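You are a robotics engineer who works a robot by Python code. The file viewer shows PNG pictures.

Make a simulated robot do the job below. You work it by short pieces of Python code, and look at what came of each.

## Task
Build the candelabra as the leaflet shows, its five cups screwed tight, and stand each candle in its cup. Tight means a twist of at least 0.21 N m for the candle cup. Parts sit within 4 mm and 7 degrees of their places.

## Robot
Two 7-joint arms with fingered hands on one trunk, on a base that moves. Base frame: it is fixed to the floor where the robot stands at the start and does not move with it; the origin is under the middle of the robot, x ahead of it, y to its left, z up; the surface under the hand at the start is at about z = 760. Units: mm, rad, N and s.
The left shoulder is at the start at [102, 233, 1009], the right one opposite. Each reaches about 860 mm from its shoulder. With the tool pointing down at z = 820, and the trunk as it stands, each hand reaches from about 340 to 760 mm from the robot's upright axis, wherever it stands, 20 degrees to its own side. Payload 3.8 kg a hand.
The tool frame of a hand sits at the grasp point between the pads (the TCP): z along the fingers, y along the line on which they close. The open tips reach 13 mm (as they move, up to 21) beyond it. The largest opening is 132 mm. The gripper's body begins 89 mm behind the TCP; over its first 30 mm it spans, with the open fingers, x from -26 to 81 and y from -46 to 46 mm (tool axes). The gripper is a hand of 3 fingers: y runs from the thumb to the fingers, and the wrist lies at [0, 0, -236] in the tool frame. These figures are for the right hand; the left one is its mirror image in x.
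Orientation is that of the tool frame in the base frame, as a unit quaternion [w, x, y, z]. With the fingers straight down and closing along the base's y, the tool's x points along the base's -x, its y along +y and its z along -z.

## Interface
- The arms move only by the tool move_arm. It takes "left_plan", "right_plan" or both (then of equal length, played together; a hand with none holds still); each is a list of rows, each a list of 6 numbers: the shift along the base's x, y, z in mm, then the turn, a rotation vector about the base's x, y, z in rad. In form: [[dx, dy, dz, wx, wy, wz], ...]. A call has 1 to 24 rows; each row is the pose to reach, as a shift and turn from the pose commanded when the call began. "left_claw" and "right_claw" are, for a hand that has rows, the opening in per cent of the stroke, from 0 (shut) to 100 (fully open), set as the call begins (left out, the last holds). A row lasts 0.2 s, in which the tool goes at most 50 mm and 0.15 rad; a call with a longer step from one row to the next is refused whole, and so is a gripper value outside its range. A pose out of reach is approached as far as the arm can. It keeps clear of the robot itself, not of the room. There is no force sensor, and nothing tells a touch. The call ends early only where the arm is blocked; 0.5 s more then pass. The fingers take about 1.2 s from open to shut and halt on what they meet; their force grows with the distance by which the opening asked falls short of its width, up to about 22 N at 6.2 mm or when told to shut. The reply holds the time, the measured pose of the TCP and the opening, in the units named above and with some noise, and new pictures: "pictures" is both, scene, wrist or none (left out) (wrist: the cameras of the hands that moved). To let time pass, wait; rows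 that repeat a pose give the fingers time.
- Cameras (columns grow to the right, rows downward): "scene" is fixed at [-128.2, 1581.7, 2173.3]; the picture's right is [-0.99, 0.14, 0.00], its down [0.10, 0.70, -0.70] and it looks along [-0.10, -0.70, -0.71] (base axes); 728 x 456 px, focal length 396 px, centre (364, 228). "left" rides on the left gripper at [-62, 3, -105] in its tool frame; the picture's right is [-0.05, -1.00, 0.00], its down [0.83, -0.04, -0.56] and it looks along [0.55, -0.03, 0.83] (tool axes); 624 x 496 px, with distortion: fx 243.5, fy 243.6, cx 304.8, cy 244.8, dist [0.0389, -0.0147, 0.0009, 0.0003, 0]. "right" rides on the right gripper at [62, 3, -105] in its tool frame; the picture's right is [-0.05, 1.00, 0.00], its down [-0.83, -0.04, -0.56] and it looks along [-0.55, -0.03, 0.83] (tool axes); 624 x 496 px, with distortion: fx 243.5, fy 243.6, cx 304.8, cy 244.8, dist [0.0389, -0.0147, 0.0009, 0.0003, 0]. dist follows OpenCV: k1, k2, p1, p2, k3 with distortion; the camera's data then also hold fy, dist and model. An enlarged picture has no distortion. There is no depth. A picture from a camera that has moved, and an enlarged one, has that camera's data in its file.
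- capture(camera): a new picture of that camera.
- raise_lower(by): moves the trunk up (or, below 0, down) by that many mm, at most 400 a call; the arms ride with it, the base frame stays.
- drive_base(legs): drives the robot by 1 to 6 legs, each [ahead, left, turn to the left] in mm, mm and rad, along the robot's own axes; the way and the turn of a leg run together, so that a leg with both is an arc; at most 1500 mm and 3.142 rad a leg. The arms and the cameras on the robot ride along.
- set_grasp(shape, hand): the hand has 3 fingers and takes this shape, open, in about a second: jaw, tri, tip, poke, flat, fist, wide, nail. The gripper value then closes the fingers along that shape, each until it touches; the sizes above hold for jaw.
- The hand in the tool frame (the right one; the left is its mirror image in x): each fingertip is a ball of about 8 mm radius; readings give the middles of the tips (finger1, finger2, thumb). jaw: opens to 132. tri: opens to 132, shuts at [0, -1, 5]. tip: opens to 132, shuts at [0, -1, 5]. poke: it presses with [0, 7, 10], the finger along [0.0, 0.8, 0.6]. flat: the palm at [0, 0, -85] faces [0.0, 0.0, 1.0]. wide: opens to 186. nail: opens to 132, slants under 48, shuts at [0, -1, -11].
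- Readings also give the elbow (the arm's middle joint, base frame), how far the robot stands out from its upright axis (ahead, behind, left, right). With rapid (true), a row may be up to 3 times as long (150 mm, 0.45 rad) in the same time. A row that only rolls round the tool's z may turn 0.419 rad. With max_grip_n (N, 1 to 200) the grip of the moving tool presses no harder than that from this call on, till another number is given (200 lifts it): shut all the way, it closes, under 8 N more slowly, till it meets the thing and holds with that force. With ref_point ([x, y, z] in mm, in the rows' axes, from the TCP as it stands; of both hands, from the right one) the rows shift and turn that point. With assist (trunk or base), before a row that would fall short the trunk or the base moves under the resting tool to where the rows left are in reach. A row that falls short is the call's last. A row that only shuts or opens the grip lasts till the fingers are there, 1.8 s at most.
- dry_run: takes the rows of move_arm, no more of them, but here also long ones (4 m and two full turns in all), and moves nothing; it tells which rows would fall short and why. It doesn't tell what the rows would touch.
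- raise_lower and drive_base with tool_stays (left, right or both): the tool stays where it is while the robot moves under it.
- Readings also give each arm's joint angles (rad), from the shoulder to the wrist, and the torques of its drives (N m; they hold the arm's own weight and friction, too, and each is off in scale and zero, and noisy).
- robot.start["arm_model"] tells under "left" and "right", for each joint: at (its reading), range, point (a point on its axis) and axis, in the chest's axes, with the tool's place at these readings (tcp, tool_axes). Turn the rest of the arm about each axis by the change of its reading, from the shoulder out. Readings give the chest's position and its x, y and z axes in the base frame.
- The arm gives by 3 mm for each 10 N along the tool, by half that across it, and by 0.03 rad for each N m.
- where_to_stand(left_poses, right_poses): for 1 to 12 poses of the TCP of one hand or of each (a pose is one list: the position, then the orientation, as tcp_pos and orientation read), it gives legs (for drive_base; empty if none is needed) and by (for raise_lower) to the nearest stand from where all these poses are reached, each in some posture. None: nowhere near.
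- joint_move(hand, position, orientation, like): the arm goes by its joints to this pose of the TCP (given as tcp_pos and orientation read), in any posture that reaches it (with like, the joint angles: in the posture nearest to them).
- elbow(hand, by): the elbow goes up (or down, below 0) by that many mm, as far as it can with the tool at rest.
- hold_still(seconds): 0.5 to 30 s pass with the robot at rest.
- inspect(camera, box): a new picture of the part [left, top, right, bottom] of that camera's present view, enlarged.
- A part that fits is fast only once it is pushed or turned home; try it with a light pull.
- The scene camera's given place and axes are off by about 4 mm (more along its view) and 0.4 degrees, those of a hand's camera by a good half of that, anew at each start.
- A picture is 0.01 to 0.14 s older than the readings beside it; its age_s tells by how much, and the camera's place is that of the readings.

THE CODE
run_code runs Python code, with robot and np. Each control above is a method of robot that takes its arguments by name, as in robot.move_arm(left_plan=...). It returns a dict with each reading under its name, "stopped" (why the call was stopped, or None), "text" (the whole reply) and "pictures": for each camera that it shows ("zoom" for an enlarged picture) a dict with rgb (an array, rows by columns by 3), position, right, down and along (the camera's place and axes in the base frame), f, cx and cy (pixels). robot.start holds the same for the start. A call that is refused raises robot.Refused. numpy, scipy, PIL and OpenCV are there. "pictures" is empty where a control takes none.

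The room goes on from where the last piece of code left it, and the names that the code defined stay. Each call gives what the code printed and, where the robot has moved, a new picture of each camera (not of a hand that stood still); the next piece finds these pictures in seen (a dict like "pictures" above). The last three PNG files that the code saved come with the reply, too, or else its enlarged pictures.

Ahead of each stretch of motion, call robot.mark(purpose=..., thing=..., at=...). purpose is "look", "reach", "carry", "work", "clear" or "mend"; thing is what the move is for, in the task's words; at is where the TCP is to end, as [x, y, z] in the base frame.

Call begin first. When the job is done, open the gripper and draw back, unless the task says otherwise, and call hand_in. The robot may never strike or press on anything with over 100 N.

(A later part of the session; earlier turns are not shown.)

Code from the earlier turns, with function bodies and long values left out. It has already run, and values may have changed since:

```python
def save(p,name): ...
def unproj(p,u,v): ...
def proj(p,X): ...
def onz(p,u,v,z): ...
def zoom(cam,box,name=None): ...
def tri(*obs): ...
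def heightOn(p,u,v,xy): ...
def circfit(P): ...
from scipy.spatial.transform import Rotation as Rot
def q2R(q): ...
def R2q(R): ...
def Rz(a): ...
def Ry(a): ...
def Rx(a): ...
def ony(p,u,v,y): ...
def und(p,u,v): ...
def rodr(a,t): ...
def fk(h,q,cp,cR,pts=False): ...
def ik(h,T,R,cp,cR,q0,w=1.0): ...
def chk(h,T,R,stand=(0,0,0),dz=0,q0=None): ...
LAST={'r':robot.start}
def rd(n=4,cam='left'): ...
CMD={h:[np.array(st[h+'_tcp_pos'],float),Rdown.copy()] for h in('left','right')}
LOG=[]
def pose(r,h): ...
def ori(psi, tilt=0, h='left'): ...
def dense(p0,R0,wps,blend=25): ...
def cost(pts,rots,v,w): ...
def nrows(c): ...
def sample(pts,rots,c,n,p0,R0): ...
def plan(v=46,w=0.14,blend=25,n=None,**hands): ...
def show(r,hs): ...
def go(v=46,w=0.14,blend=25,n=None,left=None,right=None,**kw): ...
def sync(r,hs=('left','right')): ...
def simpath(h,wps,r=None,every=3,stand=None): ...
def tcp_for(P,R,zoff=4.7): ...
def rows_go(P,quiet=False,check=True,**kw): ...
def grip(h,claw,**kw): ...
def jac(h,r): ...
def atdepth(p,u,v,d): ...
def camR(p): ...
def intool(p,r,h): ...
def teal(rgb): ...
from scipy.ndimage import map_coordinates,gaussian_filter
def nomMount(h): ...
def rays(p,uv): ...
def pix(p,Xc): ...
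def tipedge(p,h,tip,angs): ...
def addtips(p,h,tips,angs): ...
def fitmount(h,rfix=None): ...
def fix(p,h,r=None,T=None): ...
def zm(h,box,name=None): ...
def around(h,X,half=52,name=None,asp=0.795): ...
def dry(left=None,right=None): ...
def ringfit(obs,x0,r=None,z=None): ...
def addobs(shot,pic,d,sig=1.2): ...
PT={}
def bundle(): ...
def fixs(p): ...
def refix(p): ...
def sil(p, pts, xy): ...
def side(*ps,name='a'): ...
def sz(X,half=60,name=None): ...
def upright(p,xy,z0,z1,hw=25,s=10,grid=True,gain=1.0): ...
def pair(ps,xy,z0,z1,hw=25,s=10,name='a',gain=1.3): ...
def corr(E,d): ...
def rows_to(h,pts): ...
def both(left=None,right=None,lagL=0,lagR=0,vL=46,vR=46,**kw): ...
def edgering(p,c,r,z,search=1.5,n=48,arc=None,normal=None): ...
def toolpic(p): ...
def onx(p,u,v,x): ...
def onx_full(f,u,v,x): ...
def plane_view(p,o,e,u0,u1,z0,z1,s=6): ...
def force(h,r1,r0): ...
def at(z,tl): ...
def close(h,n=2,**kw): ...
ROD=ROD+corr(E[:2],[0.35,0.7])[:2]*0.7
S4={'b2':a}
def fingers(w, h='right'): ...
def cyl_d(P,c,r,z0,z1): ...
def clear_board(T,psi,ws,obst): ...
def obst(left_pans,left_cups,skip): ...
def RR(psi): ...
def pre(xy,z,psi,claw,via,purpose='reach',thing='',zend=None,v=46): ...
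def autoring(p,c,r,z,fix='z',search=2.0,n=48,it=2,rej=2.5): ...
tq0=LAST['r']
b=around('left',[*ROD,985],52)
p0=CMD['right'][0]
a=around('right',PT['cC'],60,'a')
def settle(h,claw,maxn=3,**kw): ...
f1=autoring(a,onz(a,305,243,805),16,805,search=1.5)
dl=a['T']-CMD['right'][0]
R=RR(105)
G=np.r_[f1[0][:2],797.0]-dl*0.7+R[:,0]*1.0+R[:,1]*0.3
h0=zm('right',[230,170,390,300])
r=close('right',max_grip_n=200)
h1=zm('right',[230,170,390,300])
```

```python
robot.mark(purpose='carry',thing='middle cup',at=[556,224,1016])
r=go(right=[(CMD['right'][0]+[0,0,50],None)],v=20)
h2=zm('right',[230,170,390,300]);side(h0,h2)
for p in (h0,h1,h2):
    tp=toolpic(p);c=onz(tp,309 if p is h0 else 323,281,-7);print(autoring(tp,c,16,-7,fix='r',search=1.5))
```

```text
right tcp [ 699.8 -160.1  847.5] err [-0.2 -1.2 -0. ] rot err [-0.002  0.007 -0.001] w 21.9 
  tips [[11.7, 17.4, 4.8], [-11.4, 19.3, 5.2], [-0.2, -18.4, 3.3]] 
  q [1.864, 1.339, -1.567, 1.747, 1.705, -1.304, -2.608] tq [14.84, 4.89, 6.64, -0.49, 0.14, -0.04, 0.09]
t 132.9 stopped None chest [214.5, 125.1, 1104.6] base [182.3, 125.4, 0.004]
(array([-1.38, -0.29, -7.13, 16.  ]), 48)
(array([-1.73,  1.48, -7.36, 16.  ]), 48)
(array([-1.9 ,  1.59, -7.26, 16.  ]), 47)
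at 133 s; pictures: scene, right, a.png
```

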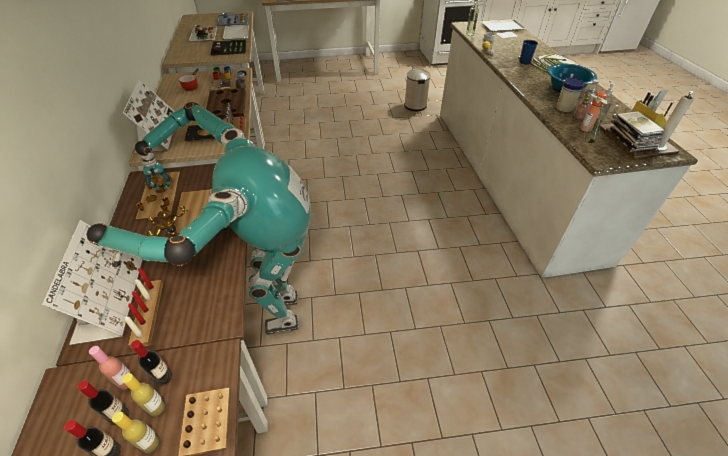

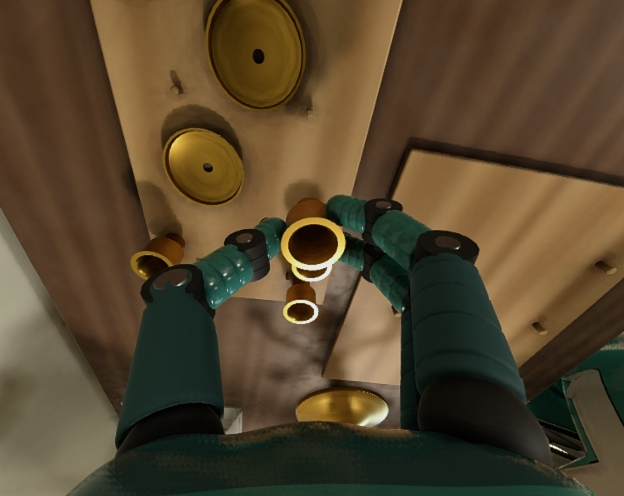

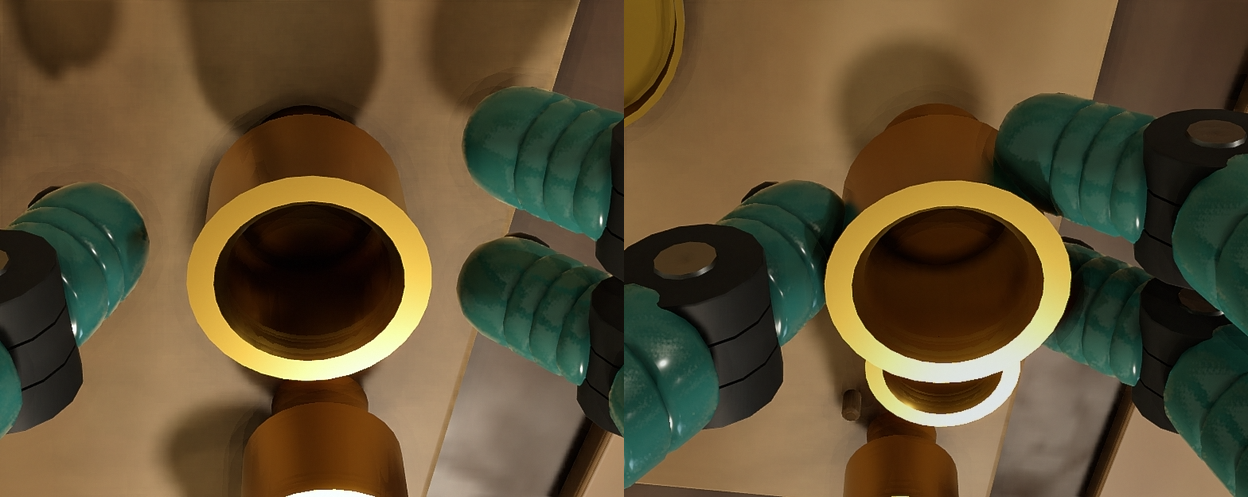

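```python
def cupR(psi,u):
    u=np.array(u,float)/np.linalg.norm(u);ax=np.cross(u,[0,0,1.])
    return RR(psi)@Rot.from_rotvec(ax/ max(np.linalg.norm(ax),1e-9)*np.arcsin(np.linalg.norm(ax))).as_matrix()
foot=np.array([-1.2,0.1,31.0]);uax=[0.5,-1.5,38]
R=cupR(160,uax);print(R@np.array(uax))
ROD=np.array([557.0,223.3])
Gp=np.r_[ROD,992+6]-R@foot
wl=[([670,-40,950],RR(120)),([590,150,1045],RR(148)),(Gp+[3,-8,10],R),(Gp,R)]
r=go(right=wl)
a=zm('right',[225,110,395,290],'b');b=around('left',[*ROD,1005],52);s=sz([*ROD,1000],40)
E=pair([a,b,s],ROD,950,1045,32,6)
```

```text
[  0.           0.         -38.03288051]
right tcp [ 559.   222.9 1028.6] err [ 0.  -1.1 -0.4] rot err [-0.005  0.005 -0.003] w 22.0 
  tips [[11.7, 17.4, 4.8], [-11.4, 19.3, 5.2], [-0.2, -18.4, 3.3]] 
  q [2.379, 0.485, -1.34, 1.581, 2.018, -1.613, -2.737] tq [15.92, 6.34, 6.21, -2.27, 0.11, 0.09, 0.05]
t 135.8 stopped None chest [214.8, 126.6, 1104.2] base [182.3, 125.4, 0.004]
centres at px [192, 577, 962] right dirs [[0.29, 0.96], [-0.98, 0.19], [-0.89, -0.45]]
at 136 s; pictures: scene, right, b.png, a.png
```

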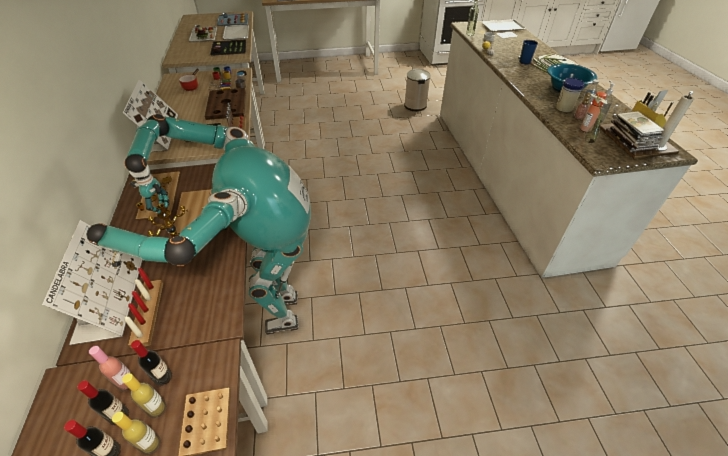

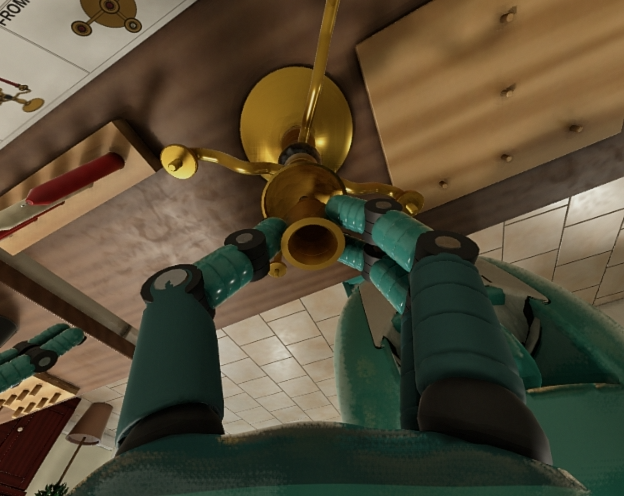

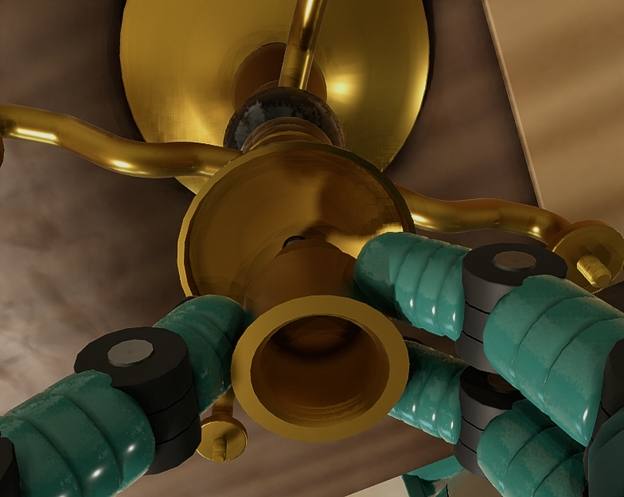

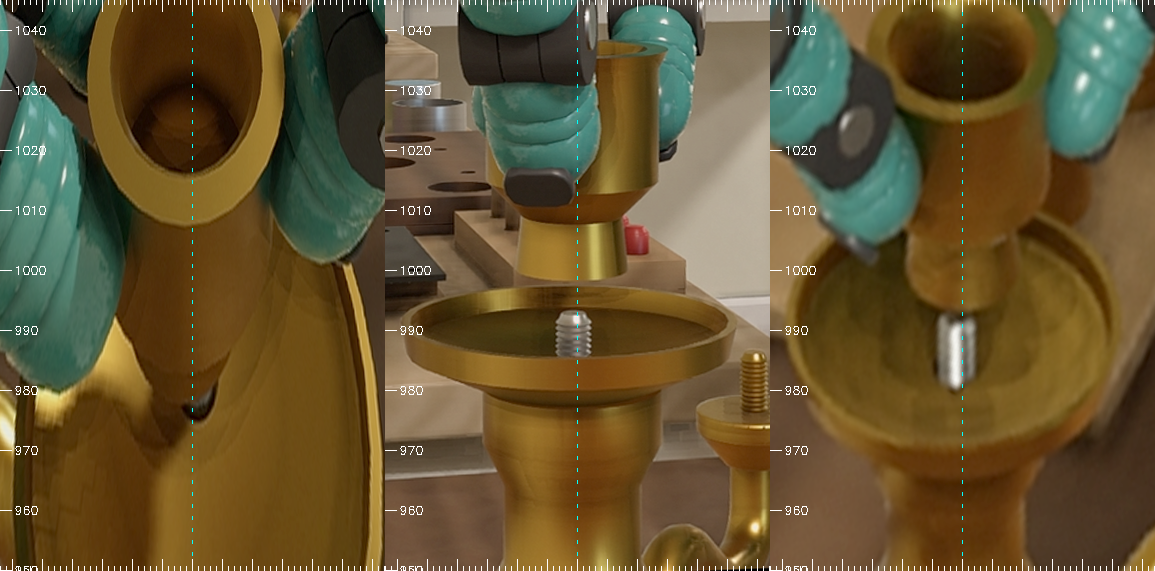

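```python
r=go(right=[(CMD['right'][0]+[0.2,2.1,-4],None)],n=2)
a=zm('right',[255,165,359,260],'b');b=around('left',[*ROD,1005],52);s=sz([*ROD,1000],30)
E=pair([a,b,s],ROD,965,1040,22,9)
```

```text
right tcp [ 558.7  224.6 1024.9] err [-0.5 -1.5 -0.1] rot err [-0.003  0.003 -0.005] w 22.0 
  tips [[11.7, 17.4, 4.8], [-11.4, 19.3, 5.2], [-0.2, -18.4, 3.3]] 
  q [2.372, 0.478, -1.342, 1.576, 2.009, -1.607, -2.737] tq [15.98, 5.7, 5.4, -2.61, 0.04, 0.01, -0.02]
t 136.6 stopped None chest [214.9, 126.6, 1104.4] base [182.3, 125.4, 0.004]
centres at px [198, 595, 992] right dirs [[0.27, 0.96], [-0.98, 0.19], [-0.89, -0.45]]
at 137 s; pictures: scene, right, b.png, a.png
```

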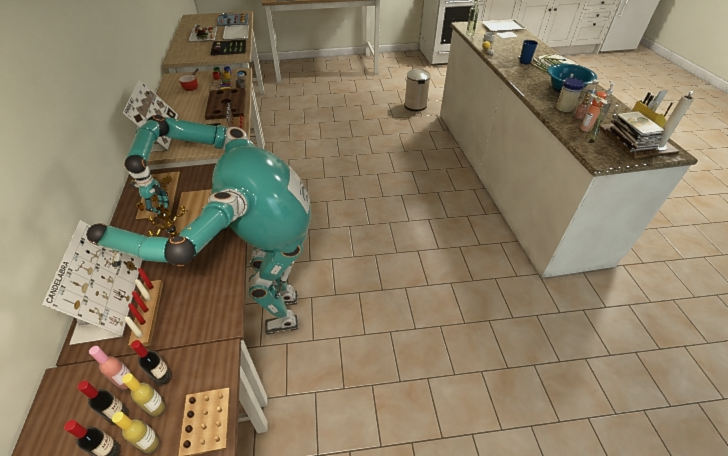

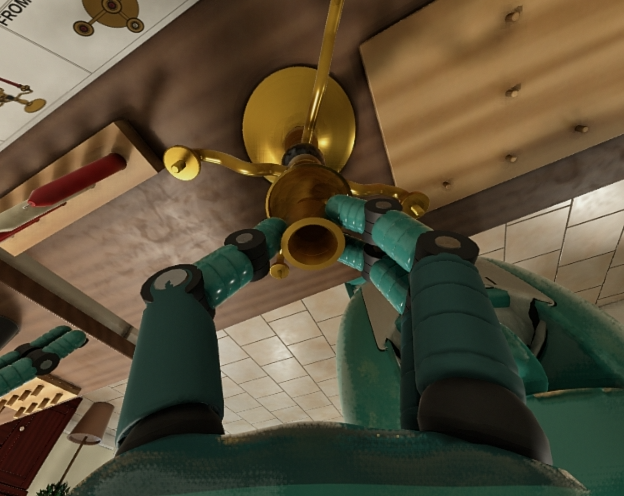

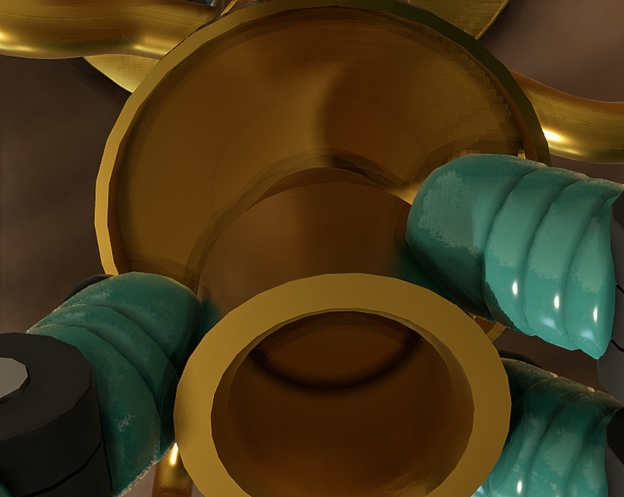

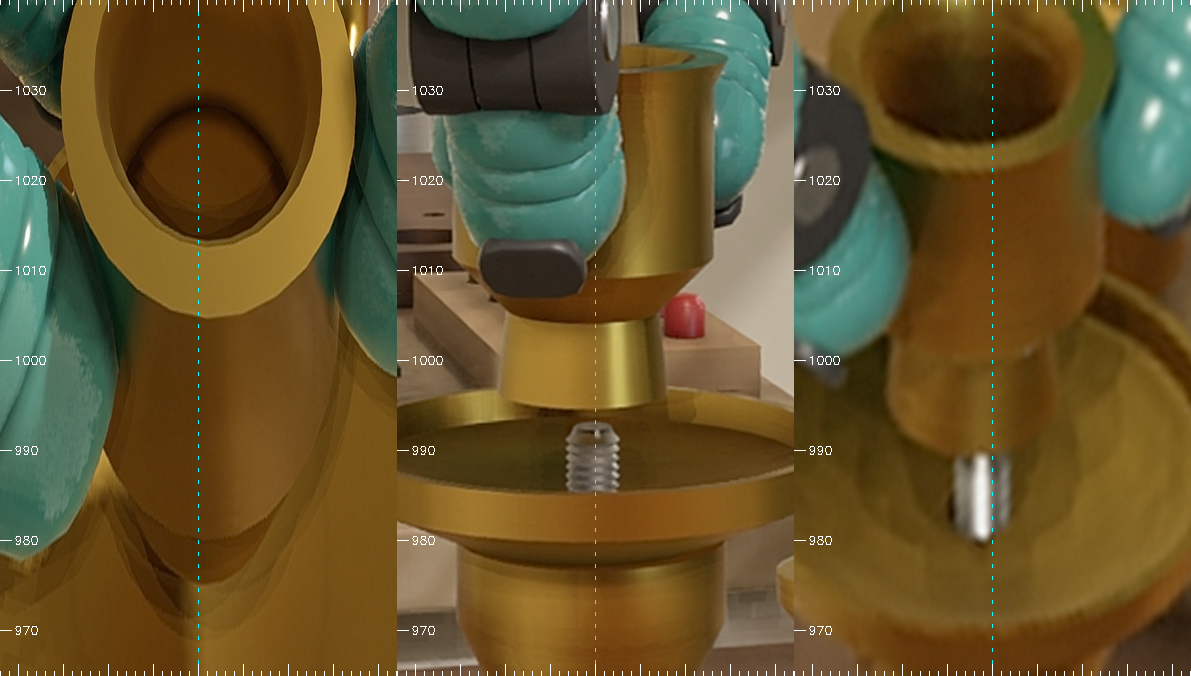

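```python
tq0=LAST['r'];p0=CMD['right'][0]+[-1.0,-0.2,0]
r=rows_go(rows_to('right',[p0-[0,0,d] for d in (1,3,5,7)]))
print(force('right',r,tq0))
b=around('left',[*ROD,1005],52);s=sz([*ROD,1000],30)
E=pair([b,s],ROD,965,1040,22,9)
```

```text
right tcp [ 558.1  225.3 1018.5] err [-0.1 -0.6  0.5] rot err [-0.003  0.003 -0.005] w 22.0 
  tips [[11.7, 17.4, 4.8], [-11.4, 19.3, 5.2], [-0.2, -18.4, 3.3]] 
  q [2.361, 0.476, -1.346, 1.59, 1.998, -1.595, -2.726] tq [14.96, 5.78, 5.48, -2.11, 0.04, 0.04, 0.03]
t 137.6 stopped None chest [214.9, 126.6, 1104.4] base [182.3, 125.4, 0.004]
[-0.1  0.  -1.5]
centres at px [198, 595] right dirs [[-0.98, 0.19], [-0.89, -0.45]]
at 138 s; pictures: scene, right, a.png
```

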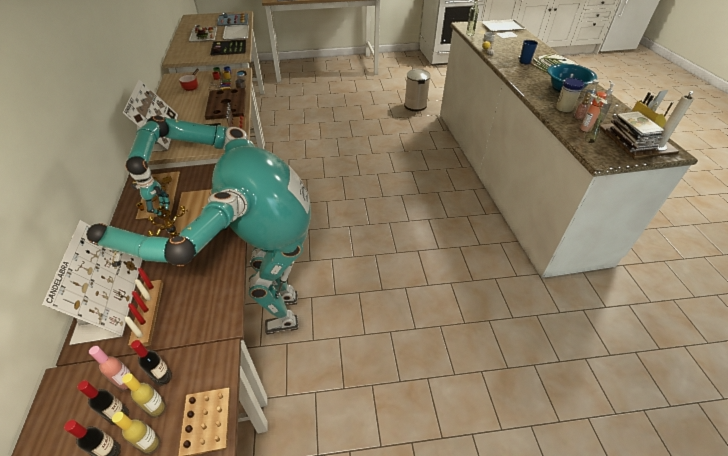

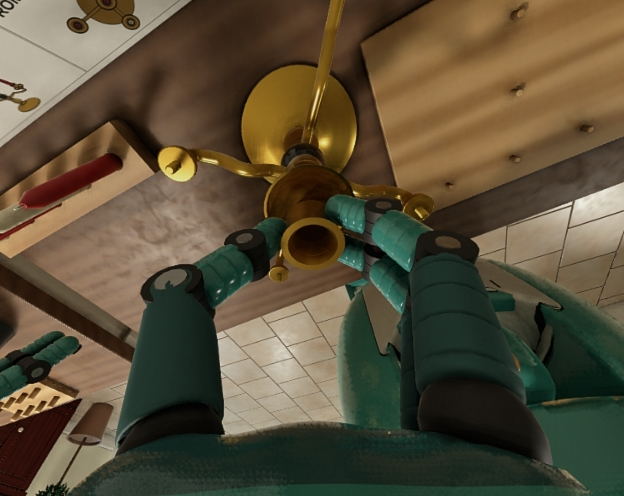

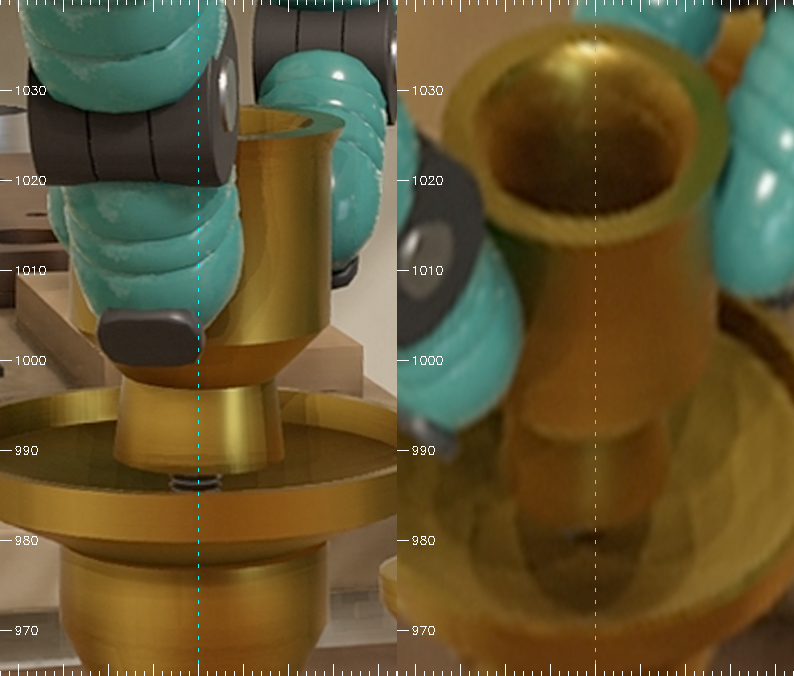

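```python
b0=b
r=go(right=[(CMD['right'][0]+[0.1,0,-2.5],None)],n=2)
print(force('right',r,tq0))
b=around('left',[*ROD,1005],52)
E=pair([b0,b],ROD,965,1040,22,9)
```

```text
right tcp [ 558.4  225.2 1014.8] err [ 0.1 -0.7 -0.7] rot err [-0.005  0.005 -0.005] w 22.0 
  tips [[11.7, 17.4, 4.8], [-11.4, 19.3, 5.2], [0.2, -17.8, 3.3]] 
  q [2.356, 0.475, -1.349, 1.592, 1.993, -1.593, -2.726] tq [15.4, 6.53, 6.74, -2.64, -0.13, 0.27, -0.11]
t 138.3 stopped None chest [214.8, 126.4, 1104.3] base [182.3, 125.4, 0.004]
[0.7 1.1 0.9]
centres at px [198, 595] right dirs [[-0.98, 0.19], [-0.98, 0.19]]
at 138 s; pictures: scene, right, a.png
```

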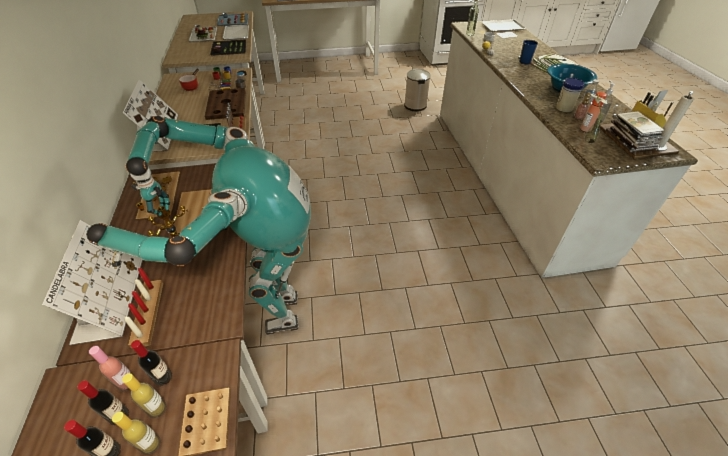

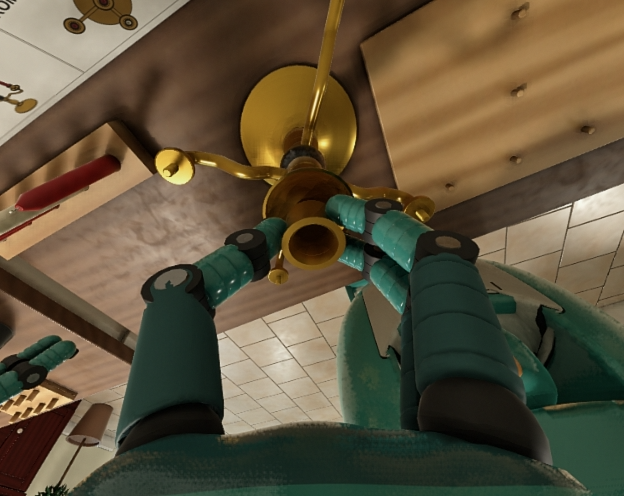

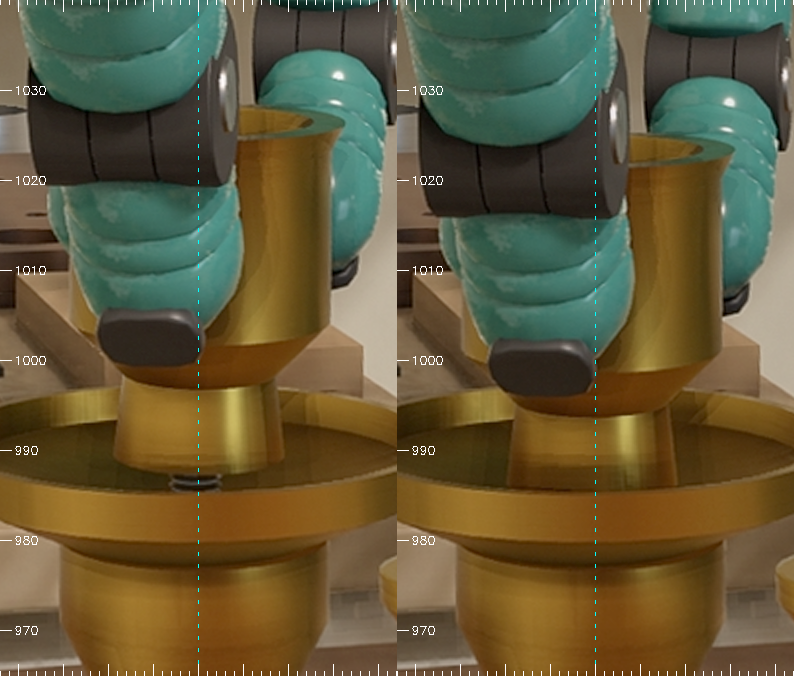

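```python
b0=b
r=go(right=[(CMD['right'][0]+[0,0,-2.0],None)],n=2)
print(force('right',r,tq0))
b=around('left',[*ROD,1005],52)
E=pair([b0,b],ROD,965,1040,22,9)
```

```text
right tcp [ 558.4  225.2 1014.6] err [ 0.1 -0.7  1.1] rot err [-0.001  0.002 -0.005] w 22.0 
  tips [[11.7, 17.4, 4.8], [-11.4, 19.3, 5.2], [0.2, -17.8, 3.3]] 
  q [2.354, 0.478, -1.347, 1.597, 1.991, -1.59, -2.724] tq [14.56, 5.7, 5.92, -2.07, -0.17, 0.28, 0.03]
t 138.8 stopped None chest [214.7, 126.5, 1104.4] base [182.3, 125.4, 0.004]
[ 0.7  1.1 -2.1]
centres at px [198, 595] right dirs [[-0.98, 0.19], [-0.98, 0.18]]
at 139 s; pictures: scene, a.png
```

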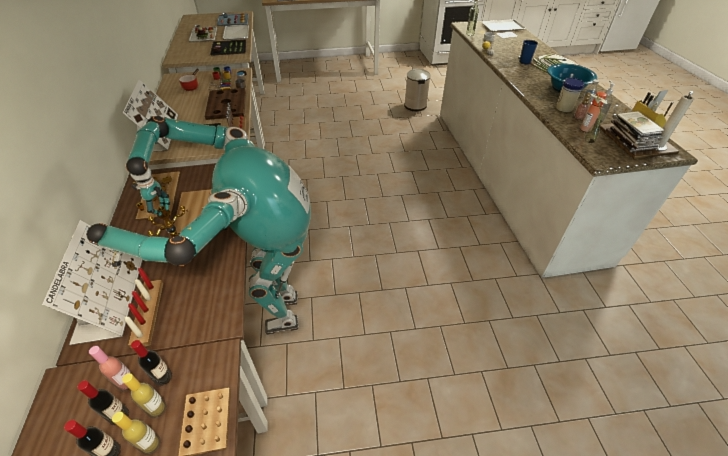

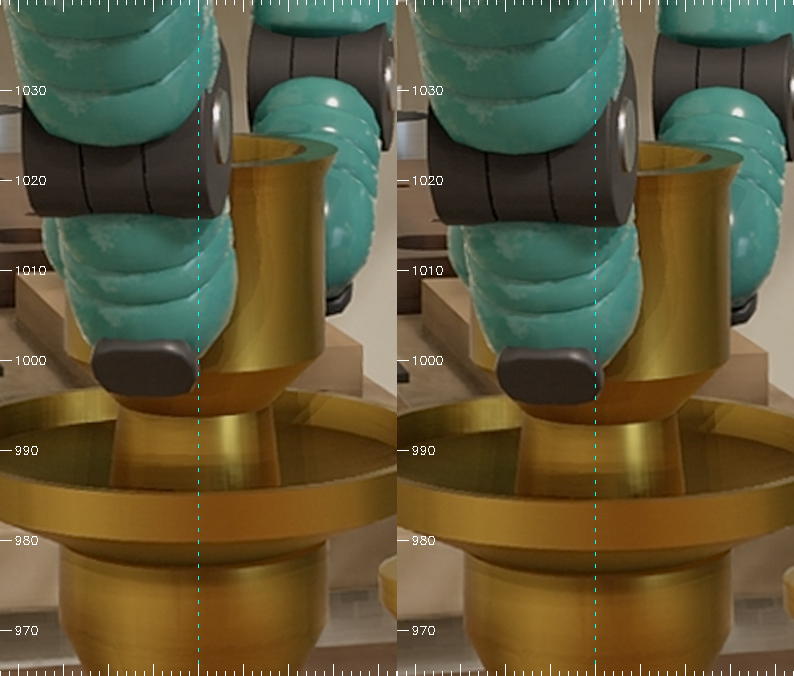

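```python
def twist(deg,pt,dz=0,step=0.40,**kw):
    """turn the right hand about the vertical through the tool point pt; deg<0 is clockwise from above"""
    p0,R0=CMD['right'];c=p0+R0@np.array(pt,float)
    n=max(1,int(np.ceil(abs(np.radians(deg))/step)));rows=[]
    for i in range(1,n+1):
        a=np.radians(deg)*i/n;p=c+Rz(a)@(p0-c)+[0,0,dz*i/n];rows.append([*(p-p0),0,0,a])
    out=None
    for k in range(0,n,24):
        ch=np.array(rows[k:k+24]);b=np.array(rows[k-1]) if k else np.zeros(6)
        pl=[[float(x) for x in rw-b] for rw in ch]
        out=robot.move_arm(right_plan=pl,**kw);LAST['r']=out;LOG.append(out)
        CMD['right']=[p0+ch[-1][:3],Rz(ch[-1][5])@R0]
        if out['stopped'] or 'out of reach' in out['text']:
            show(out,['right']);raise RuntimeError(out['text'])
    show(out,['right']);return out
try:
    r=twist(-160,foot,-0.5)
except robot.Refused as e:
    print(e)
b1=around('left',[*ROD,1005],52)
E=pair([b,b1],ROD,965,1040,22,9);print(force('right',LAST['r'],tq0))
```

```text
right tcp [ 555.6  220.7 1013.4] err [ 0.9 -3.2  0.4] rot err [-0.003 -0.003 -0.006] w 22.5 
  tips [[11.7, 17.4, 4.8], [-12.4, 17.7, 4.5], [-0.2, -18.8, 2.4]] 
  q [2.662, 0.552, -1.728, 1.709, 2.248, -1.21, -0.058] tq [13.17, 3.5, 4.84, -3.1, 0.41, 1.23, 0.09]
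t 140.7 stopped None chest [215.0, 124.5, 1104.1] base [182.3, 125.4, 0.004]
centres at px [198, 595] right dirs [[-0.98, 0.18], [-0.98, 0.18]]
[-0.8  5.5 -6.9]
at 141 s; pictures: scene, right, a.png
```

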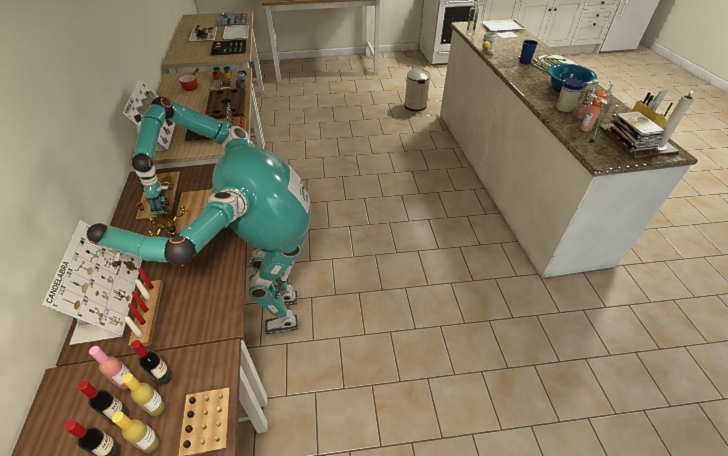

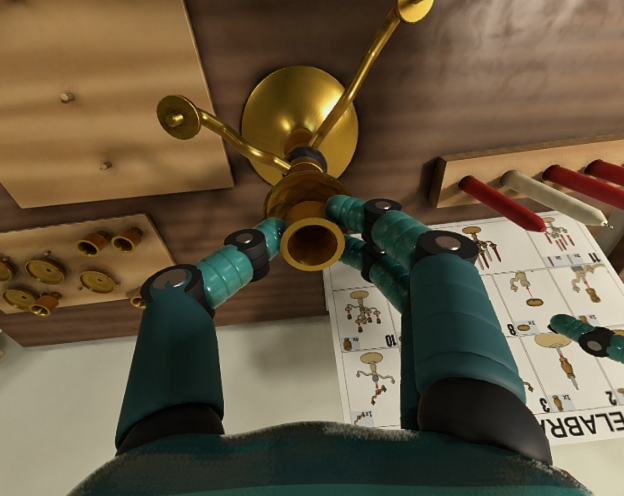

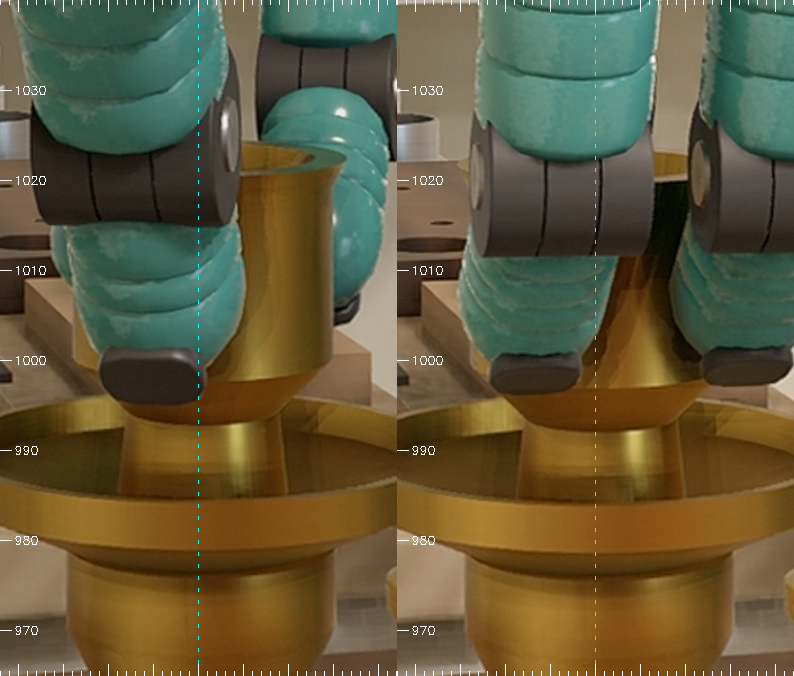

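```python
def twist(deg,axis,dz=0,step=0.40,shift=(0,0,0),quiet=False,**kw):
    """turn the right hand about the vertical line through axis (base xy); deg<0 is clockwise from above"""
    p0,R0=CMD['right'];c=np.r_[axis[0],axis[1],0];ps=p0+np.array(shift,float)
    n=max(1,int(np.ceil(abs(np.radians(deg))/step)));rows=[]
    for i in range(1,n+1):
        a=np.radians(deg)*i/n;p=c+Rz(a)@(p0+(ps-p0)*min(1,i/2 if n>1 else 1)-c)+[0,0,dz*i/n];rows.append([float(x) for x in (*(p-p0),0,0,a)])
    out=robot.move_arm(right_plan=rows,**kw);LAST['r']=out;LOG.append(out)
    CMD['right']=[p0+rows[-1][:3],Rz(rows[-1][5])@R0]
    if out['stopped'] or 'out of reach' in out['text']:
        show(out,['right']);raise RuntimeError(out['text'])
    if not quiet: show(out,['right'])
    return out
print([l for l in LAST['r']['text'].split('\n') if 'allow' in l], CMD['right'][0])
robot.mark(purpose='work',thing='middle cup',at=CMD['right'][0].tolist())
AX=np.array([557.0,223.7])
r=twist(-165,AX,-0.1,shift=(0.6,-2.3,0))
b2=around('left',[*ROD,1005],52)
E=pair([b1,b2],ROD,965,1040,22,9);print(force('right',LAST['r'],tq0))
```

```text
["right joints allow a turn about the tool's z of: [3.316, -3.142]"] [ 554.69258758  223.87776274 1012.95347984]
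right tcp [ 556.5  226.1 1013.6] err [-1.6 -0.1  0.7] rot err [-0.004  0.005 -0.007] w 22.5 
  tips [[11.7, 17.4, 4.8], [-12.4, 17.7, 4.5], [-0.5, -18.0, 2.7]] 
  q [2.704, 0.468, -1.794, 1.606, 2.342, -1.265, 2.747] tq [13.17, 7.38, 3.66, -5.11, -0.5, -0.04, 0.01]
t 142.7 stopped None chest [215.1, 124.9, 1105.5] base [182.3, 125.4, 0.004]
centres at px [198, 595] right dirs [[-0.98, 0.18], [-0.98, 0.18]]
[ 3.  -0.6 -1.5]
at 143 s; pictures: scene, right, a.png
```

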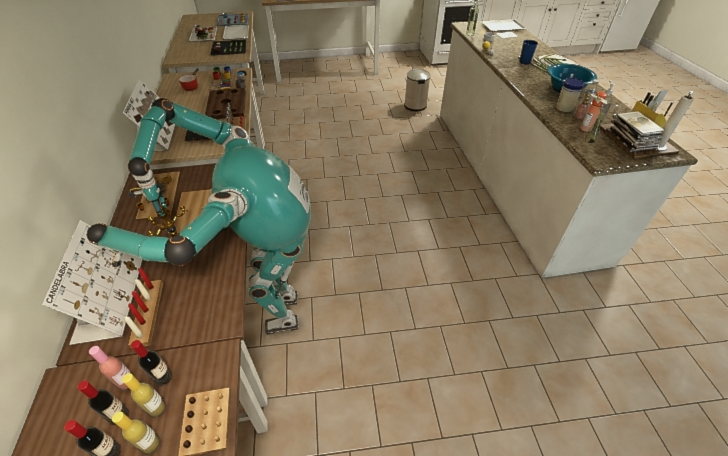

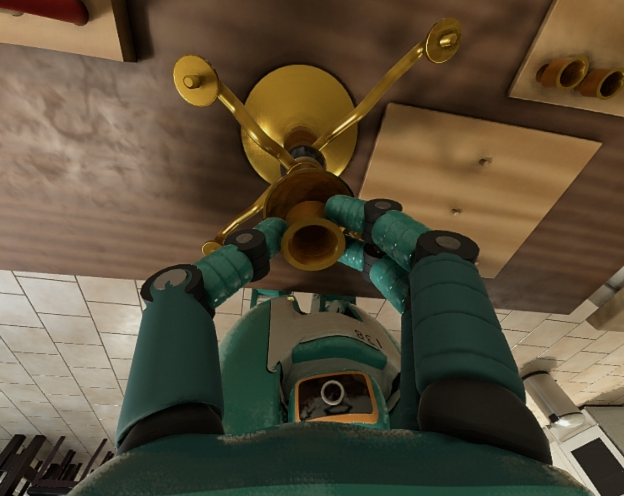

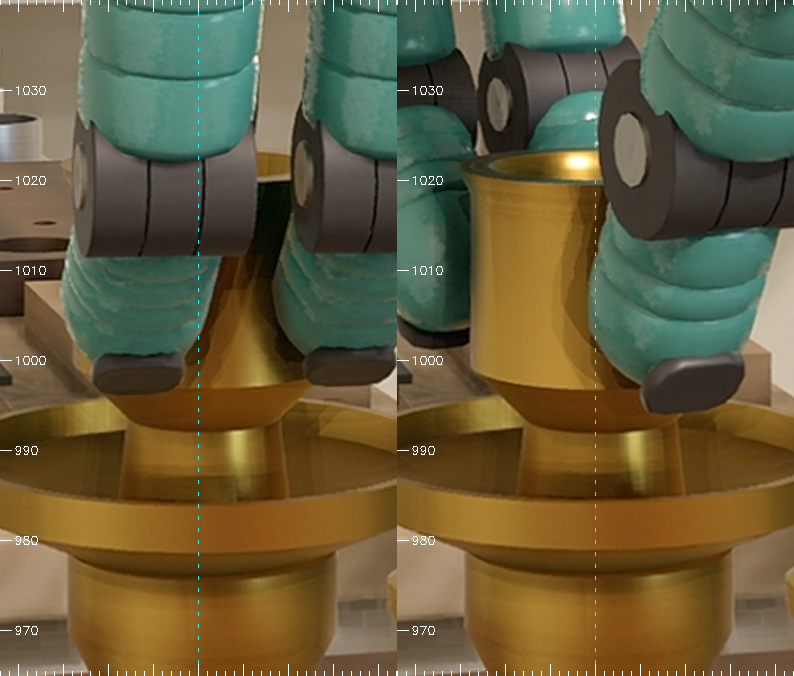

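```python
def profile(p,xy,z0,z1,u0=-5,u1=3,s=20):
    im,_=upright(p,xy,z0,z1,8,s,grid=False);g=im.astype(float)[:,int((8+u0)*s):int((8+u1)*s)].mean(1)
    d=np.linalg.norm(np.gradient(gaussian_filter(g,(2,0)),axis=0),axis=1)
    from scipy.signal import find_peaks
    i,_=find_peaks(d,height=0.5,distance=10)
    return [(round(z1-k/s,2),round(float(d[k]),1)) for k in i]
for p in (b0,b,b1,b2): print(profile(p,ROD,974,999))
s=sz([*ROD,1000],25,'b')
E=pair([s],ROD,960,1040,32,8)
```

```text
[(np.float64(998.7), 0.7), (np.float64(996.05), 1.9), (np.float64(995.5), 0.5), (np.float64(995.0), 0.7), (np.float64(993.75), 8.7), (np.float64(993.15), 1.2), (np.float64(992.2), 1.1), (np.float64(989.55), 3.3), (np.float64(988.35), 3.6), (np.float64(987.6), 0.7), (np.float64(986.6), 0.5), (np.float64(985.35), 5.1), (np.float64(979.85), 5.5), (np.float64(977.6), 1.6), (np.float64(977.0), 2.6), (np.float64(974.9), 2.3)]
[(np.float64(995.15), 2.1), (np.float64(994.65), 0.6), (np.float64(993.9), 0.7), (np.float64(992.85), 6.6), (np.float64(992.2), 1.4), (np.float64(991.25), 1.1), (np.float64(988.65), 2.6), (np.float64(987.5), 3.7), (np.float64(984.95), 1.8), (np.float64(984.45), 5.3), (np.float64(978.95), 6.2), (np.float64(976.75), 1.6), (np.float64(976.05), 3.0), (np.float64(974.2), 2.2)]
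[(np.float64(997.9), 0.7), (np.float64(996.9), 3.0), (np.float64(993.0), 1.0), (np.float64(992.1), 6.1), (np.float64(991.3), 0.7), (np.float64(990.55), 1.3), (np.float64(988.35), 2.7), (np.float64(987.15), 4.5), (np.float64(984.6), 1.9), (np.float64(983.9), 6.2), (np.float64(983.4), 0.8), (np.float64(978.65), 7.1), (np.float64(977.8), 0.5), (np.float64(976.45), 1.8), (np.float64(975.75), 3.3), (np.float64(974.15), 1.3)]
[(np.float64(998.15), 0.7), (np.float64(996.8), 10.2), (np.float64(993.05), 0.8), (np.float64(991.9), 6.4), (np.float64(991.15), 0.5), (np.float64(990.4), 1.4), (np.float64(988.65), 2.3), (np.float64(987.5), 4.4), (np.float64(986.45), 0.6), (np.float64(984.95), 2.1), (np.float64(984.45), 7.5), (np.float64(983.7), 0.7), (np.float64(979.0), 7.5), (np.float64(978.1), 0.6), (np.float64(976.75), 1.7), (np.float64(976.05), 3.4), (np.float64(974.2), 2.6)]
centres at px [256] right dirs [[-0.89, -0.45]]
at 143 s; pictures: b.png, a.png
```

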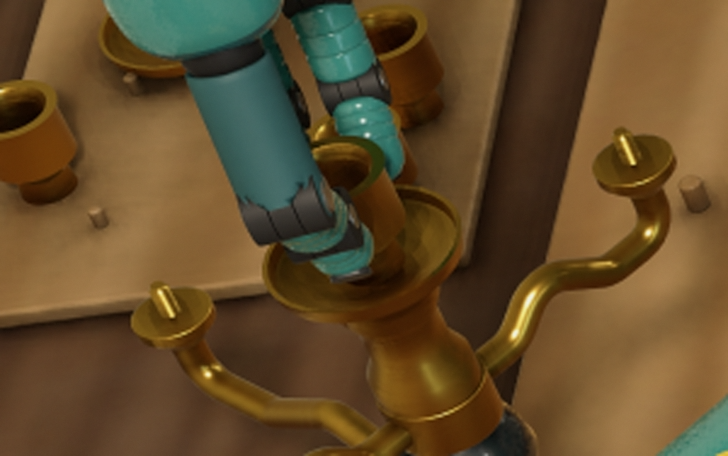

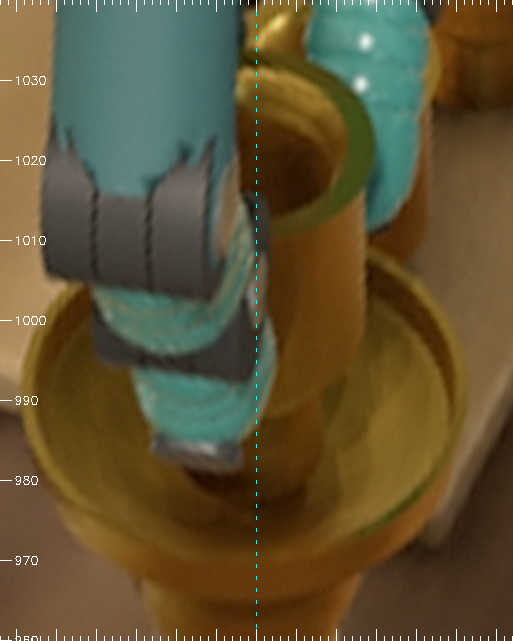

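```python
NEU=np.array([0.0,1.7,0])
def psi_of(R): return np.degrees(np.arctan2(-R[1,0],-R[0,0]))
def rewind(deg,axis,z,claw=32,step=0.41,quiet=True):
    p0,R0=CMD['right'];ps0=psi_of(R0);tl=Rot.from_matrix(RR(ps0).T@R0).as_rotvec();c=np.r_[axis[0],axis[1],0]
    off0=RR(ps0).T@(p0-c);off1=RR(0).T@np.array([0,0,z])-NEU
    n=int(np.ceil(abs(np.radians(deg))/step));rows=[]
    for i in range(1,n+1):
        f=i/n;a=np.radians(deg)*f;Rv=Rz(a)@RR(ps0);R=Rv@Rot.from_rotvec(tl*(1-f)).as_matrix();p=c+Rv@(off0*(1-f)+off1*f)
        rv=Rot.from_matrix(R@R0.T).as_rotvec()
        rows.append([float(x) for x in (*(p-p0),*rv)])
    out=robot.move_arm(right_plan=rows,right_claw=claw);LAST['r']=out;LOG.append(out);CMD['right']=[p,R]
    if out['stopped'] or 'out of reach' in out['text']:
        show(out,['right']);raise RuntimeError(out['text'])
    if not quiet: show(out,['right'])
    return out
def gap(xy,zr,name=None):
    b=around('left',[*xy,zr],52)
    return b,[x for x in profile(b,xy,zr-16,zr+8) if x[1]>3.5]
r=grip('right',32)
AX=np.array([556.8,223.6])
r=rewind(330,AX,1012.3,quiet=False);tq0=r
b,g=gap(ROD,990);print(g)
a=zm('right',[230,170,390,300],'b');tp=toolpic(a);print(autoring(tp,[0,1.5],16,-9,fix='r',search=2.5))
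E=pair([b],ROD,965,1040,32,8)
```

```text
right tcp [ 558.4  225.3 1013. ] err [ 0.3 -0.9  0.1] rot err [-0.006  0.005 -0.003] w 42.5 
  tips [[12.3, 29.3, 5.3], [-12.2, 29.8, 4.9], [-0.4, -29.7, 3.5]] 
  q [2.702, 0.466, -1.796, 1.604, 2.339, -1.267, 2.744] tq [13.77, 6.72, 3.7, -4.11, 0.02, 0.0, 0.03]
t 144.0 stopped None chest [215.3, 125.0, 1105.5] base [182.3, 125.4, 0.004]
right tcp [ 557.4  225.6 1013.6] err [0.2 0.4 1.3] rot err [-0.001  0.004 -0.003] w 42.9 
  tips [[12.3, 29.3, 5.3], [-12.2, 29.8, 4.9], [-0.4, -29.7, 3.5]] 
  q [2.161, 0.428, -1.094, 1.644, 1.784, -1.772, -2.719] tq [14.93, 5.04, 5.71, -0.7, -0.01, 0.06, 0.03]
t 147.6 stopped None chest [214.7, 125.1, 1103.4] base [182.4, 125.4, 0.004]
[(np.float64(997.85), 5.2), (np.float64(997.25), 4.5), (np.float64(996.75), 6.1), (np.float64(990.4), 7.3), (np.float64(984.35), 5.7), (np.float64(978.9), 7.4)]
(array([-0.37,  1.37, -9.09, 16.  ]), 47)
centres at px [256] right dirs [[-0.98, 0.18]]
at 148 s; pictures: scene, right, b.png, a.png
```

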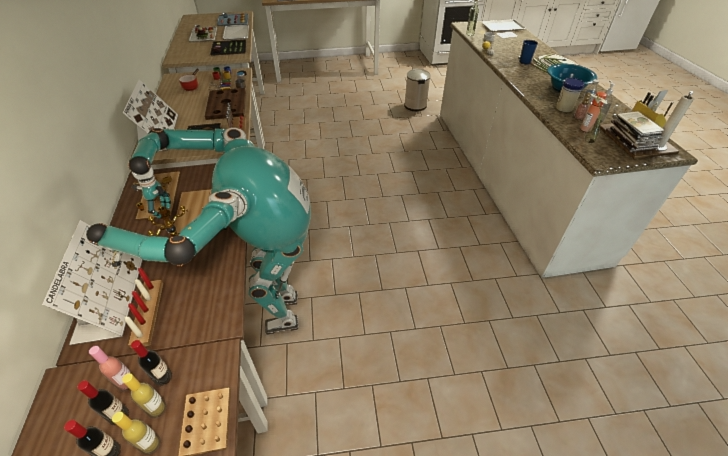

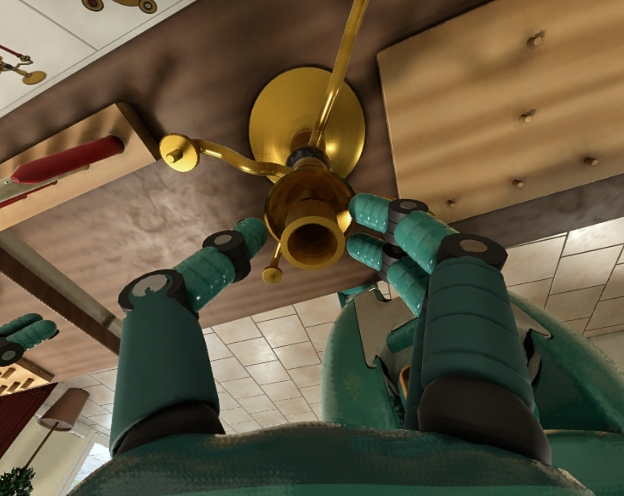

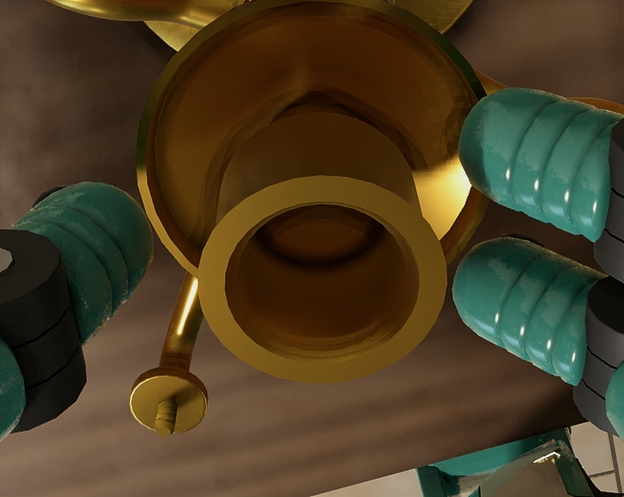

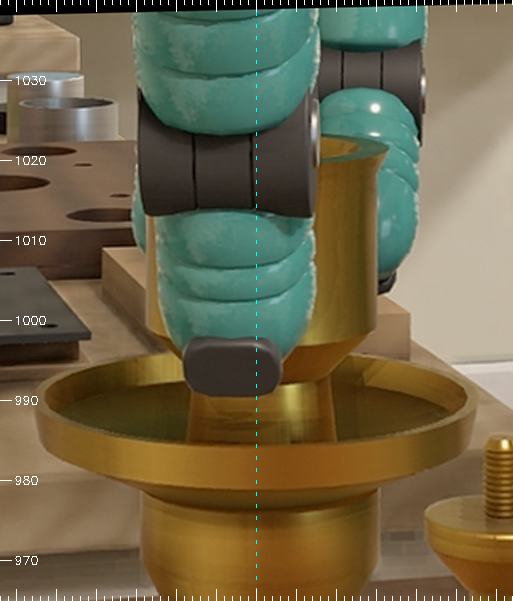

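```python
r=close('right',n=1)
for i in range(2):
    r=twist(-165,AX,-0.45)
    b,g=gap(ROD,990);print(g,force('right',r,tq0))
    if abs(r['right_joint torques'][6])>0.2: break
E=pair([b],ROD,965,1040,32,8)
```

```text
right tcp [ 556.5  226.  1010.9] err [-0.7  0.8 -1.4] rot err [-0.003  0.004 -0.003] w 21.7 
  tips [[11.9, 17.6, 4.5], [-12.0, 17.7, 4.5], [-0.2, -18.0, 3.2]] 
  q [2.157, 0.426, -1.098, 1.644, 1.782, -1.77, -2.719] tq [15.87, 4.82, 6.35, -0.96, 0.04, -0.07, 0.02]
t 149.2 stopped None chest [214.6, 125.0, 1103.4] base [182.3, 125.5, 0.004]
right tcp [ 555.7  221.5 1011.1] err [-1.1 -0.4 -0.7] rot err [ 0.002  0.004 -0.004] w 21.1 
  tips [[11.9, 17.6, 4.5], [-12.0, 17.7, 4.5], [-0.2, -18.0, 3.2]] 
  q [2.34, 0.517, -1.34, 1.67, 1.96, -1.546, 0.099] tq [16.18, 6.73, 6.62, -3.11, -0.57, -0.08, -0.02]
t 151.3 stopped None chest [214.1, 126.0, 1104.4] base [182.3, 125.4, 0.004]
[(np.float64(991.8), 7.9), (np.float64(987.85), 4.5), (np.float64(984.85), 7.2), (np.float64(979.35), 6.9)] [ 2.7 -0.3  4.8]
right tcp [ 555.9  225.5 1010.7] err [-0.5  0.3 -0.7] rot err [ 0.001  0.006 -0.001] w 21.0 
  tips [[11.9, 17.6, 4.5], [-12.0, 17.7, 4.5], [-0.2, -18.1, 3.9]] 
  q [2.697, 0.503, -1.785, 1.653, 2.323, -1.216, 2.758] tq [15.16, 7.73, 4.06, -5.07, -0.54, -0.04, 0.03]
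t 153.3 stopped None chest [214.1, 126.0, 1104.3] base [182.3, 125.4, 0.004]
[(np.float64(995.45), 7.7), (np.float64(990.6), 6.5), (np.float64(987.05), 4.0), (np.float64(984.05), 6.6), (np.float64(978.55), 6.8)] [ 3.3 -0.8  4.8]
centres at px [256] right dirs [[-0.98, 0.19]]
at 153 s; pictures: scene, right, a.png
```

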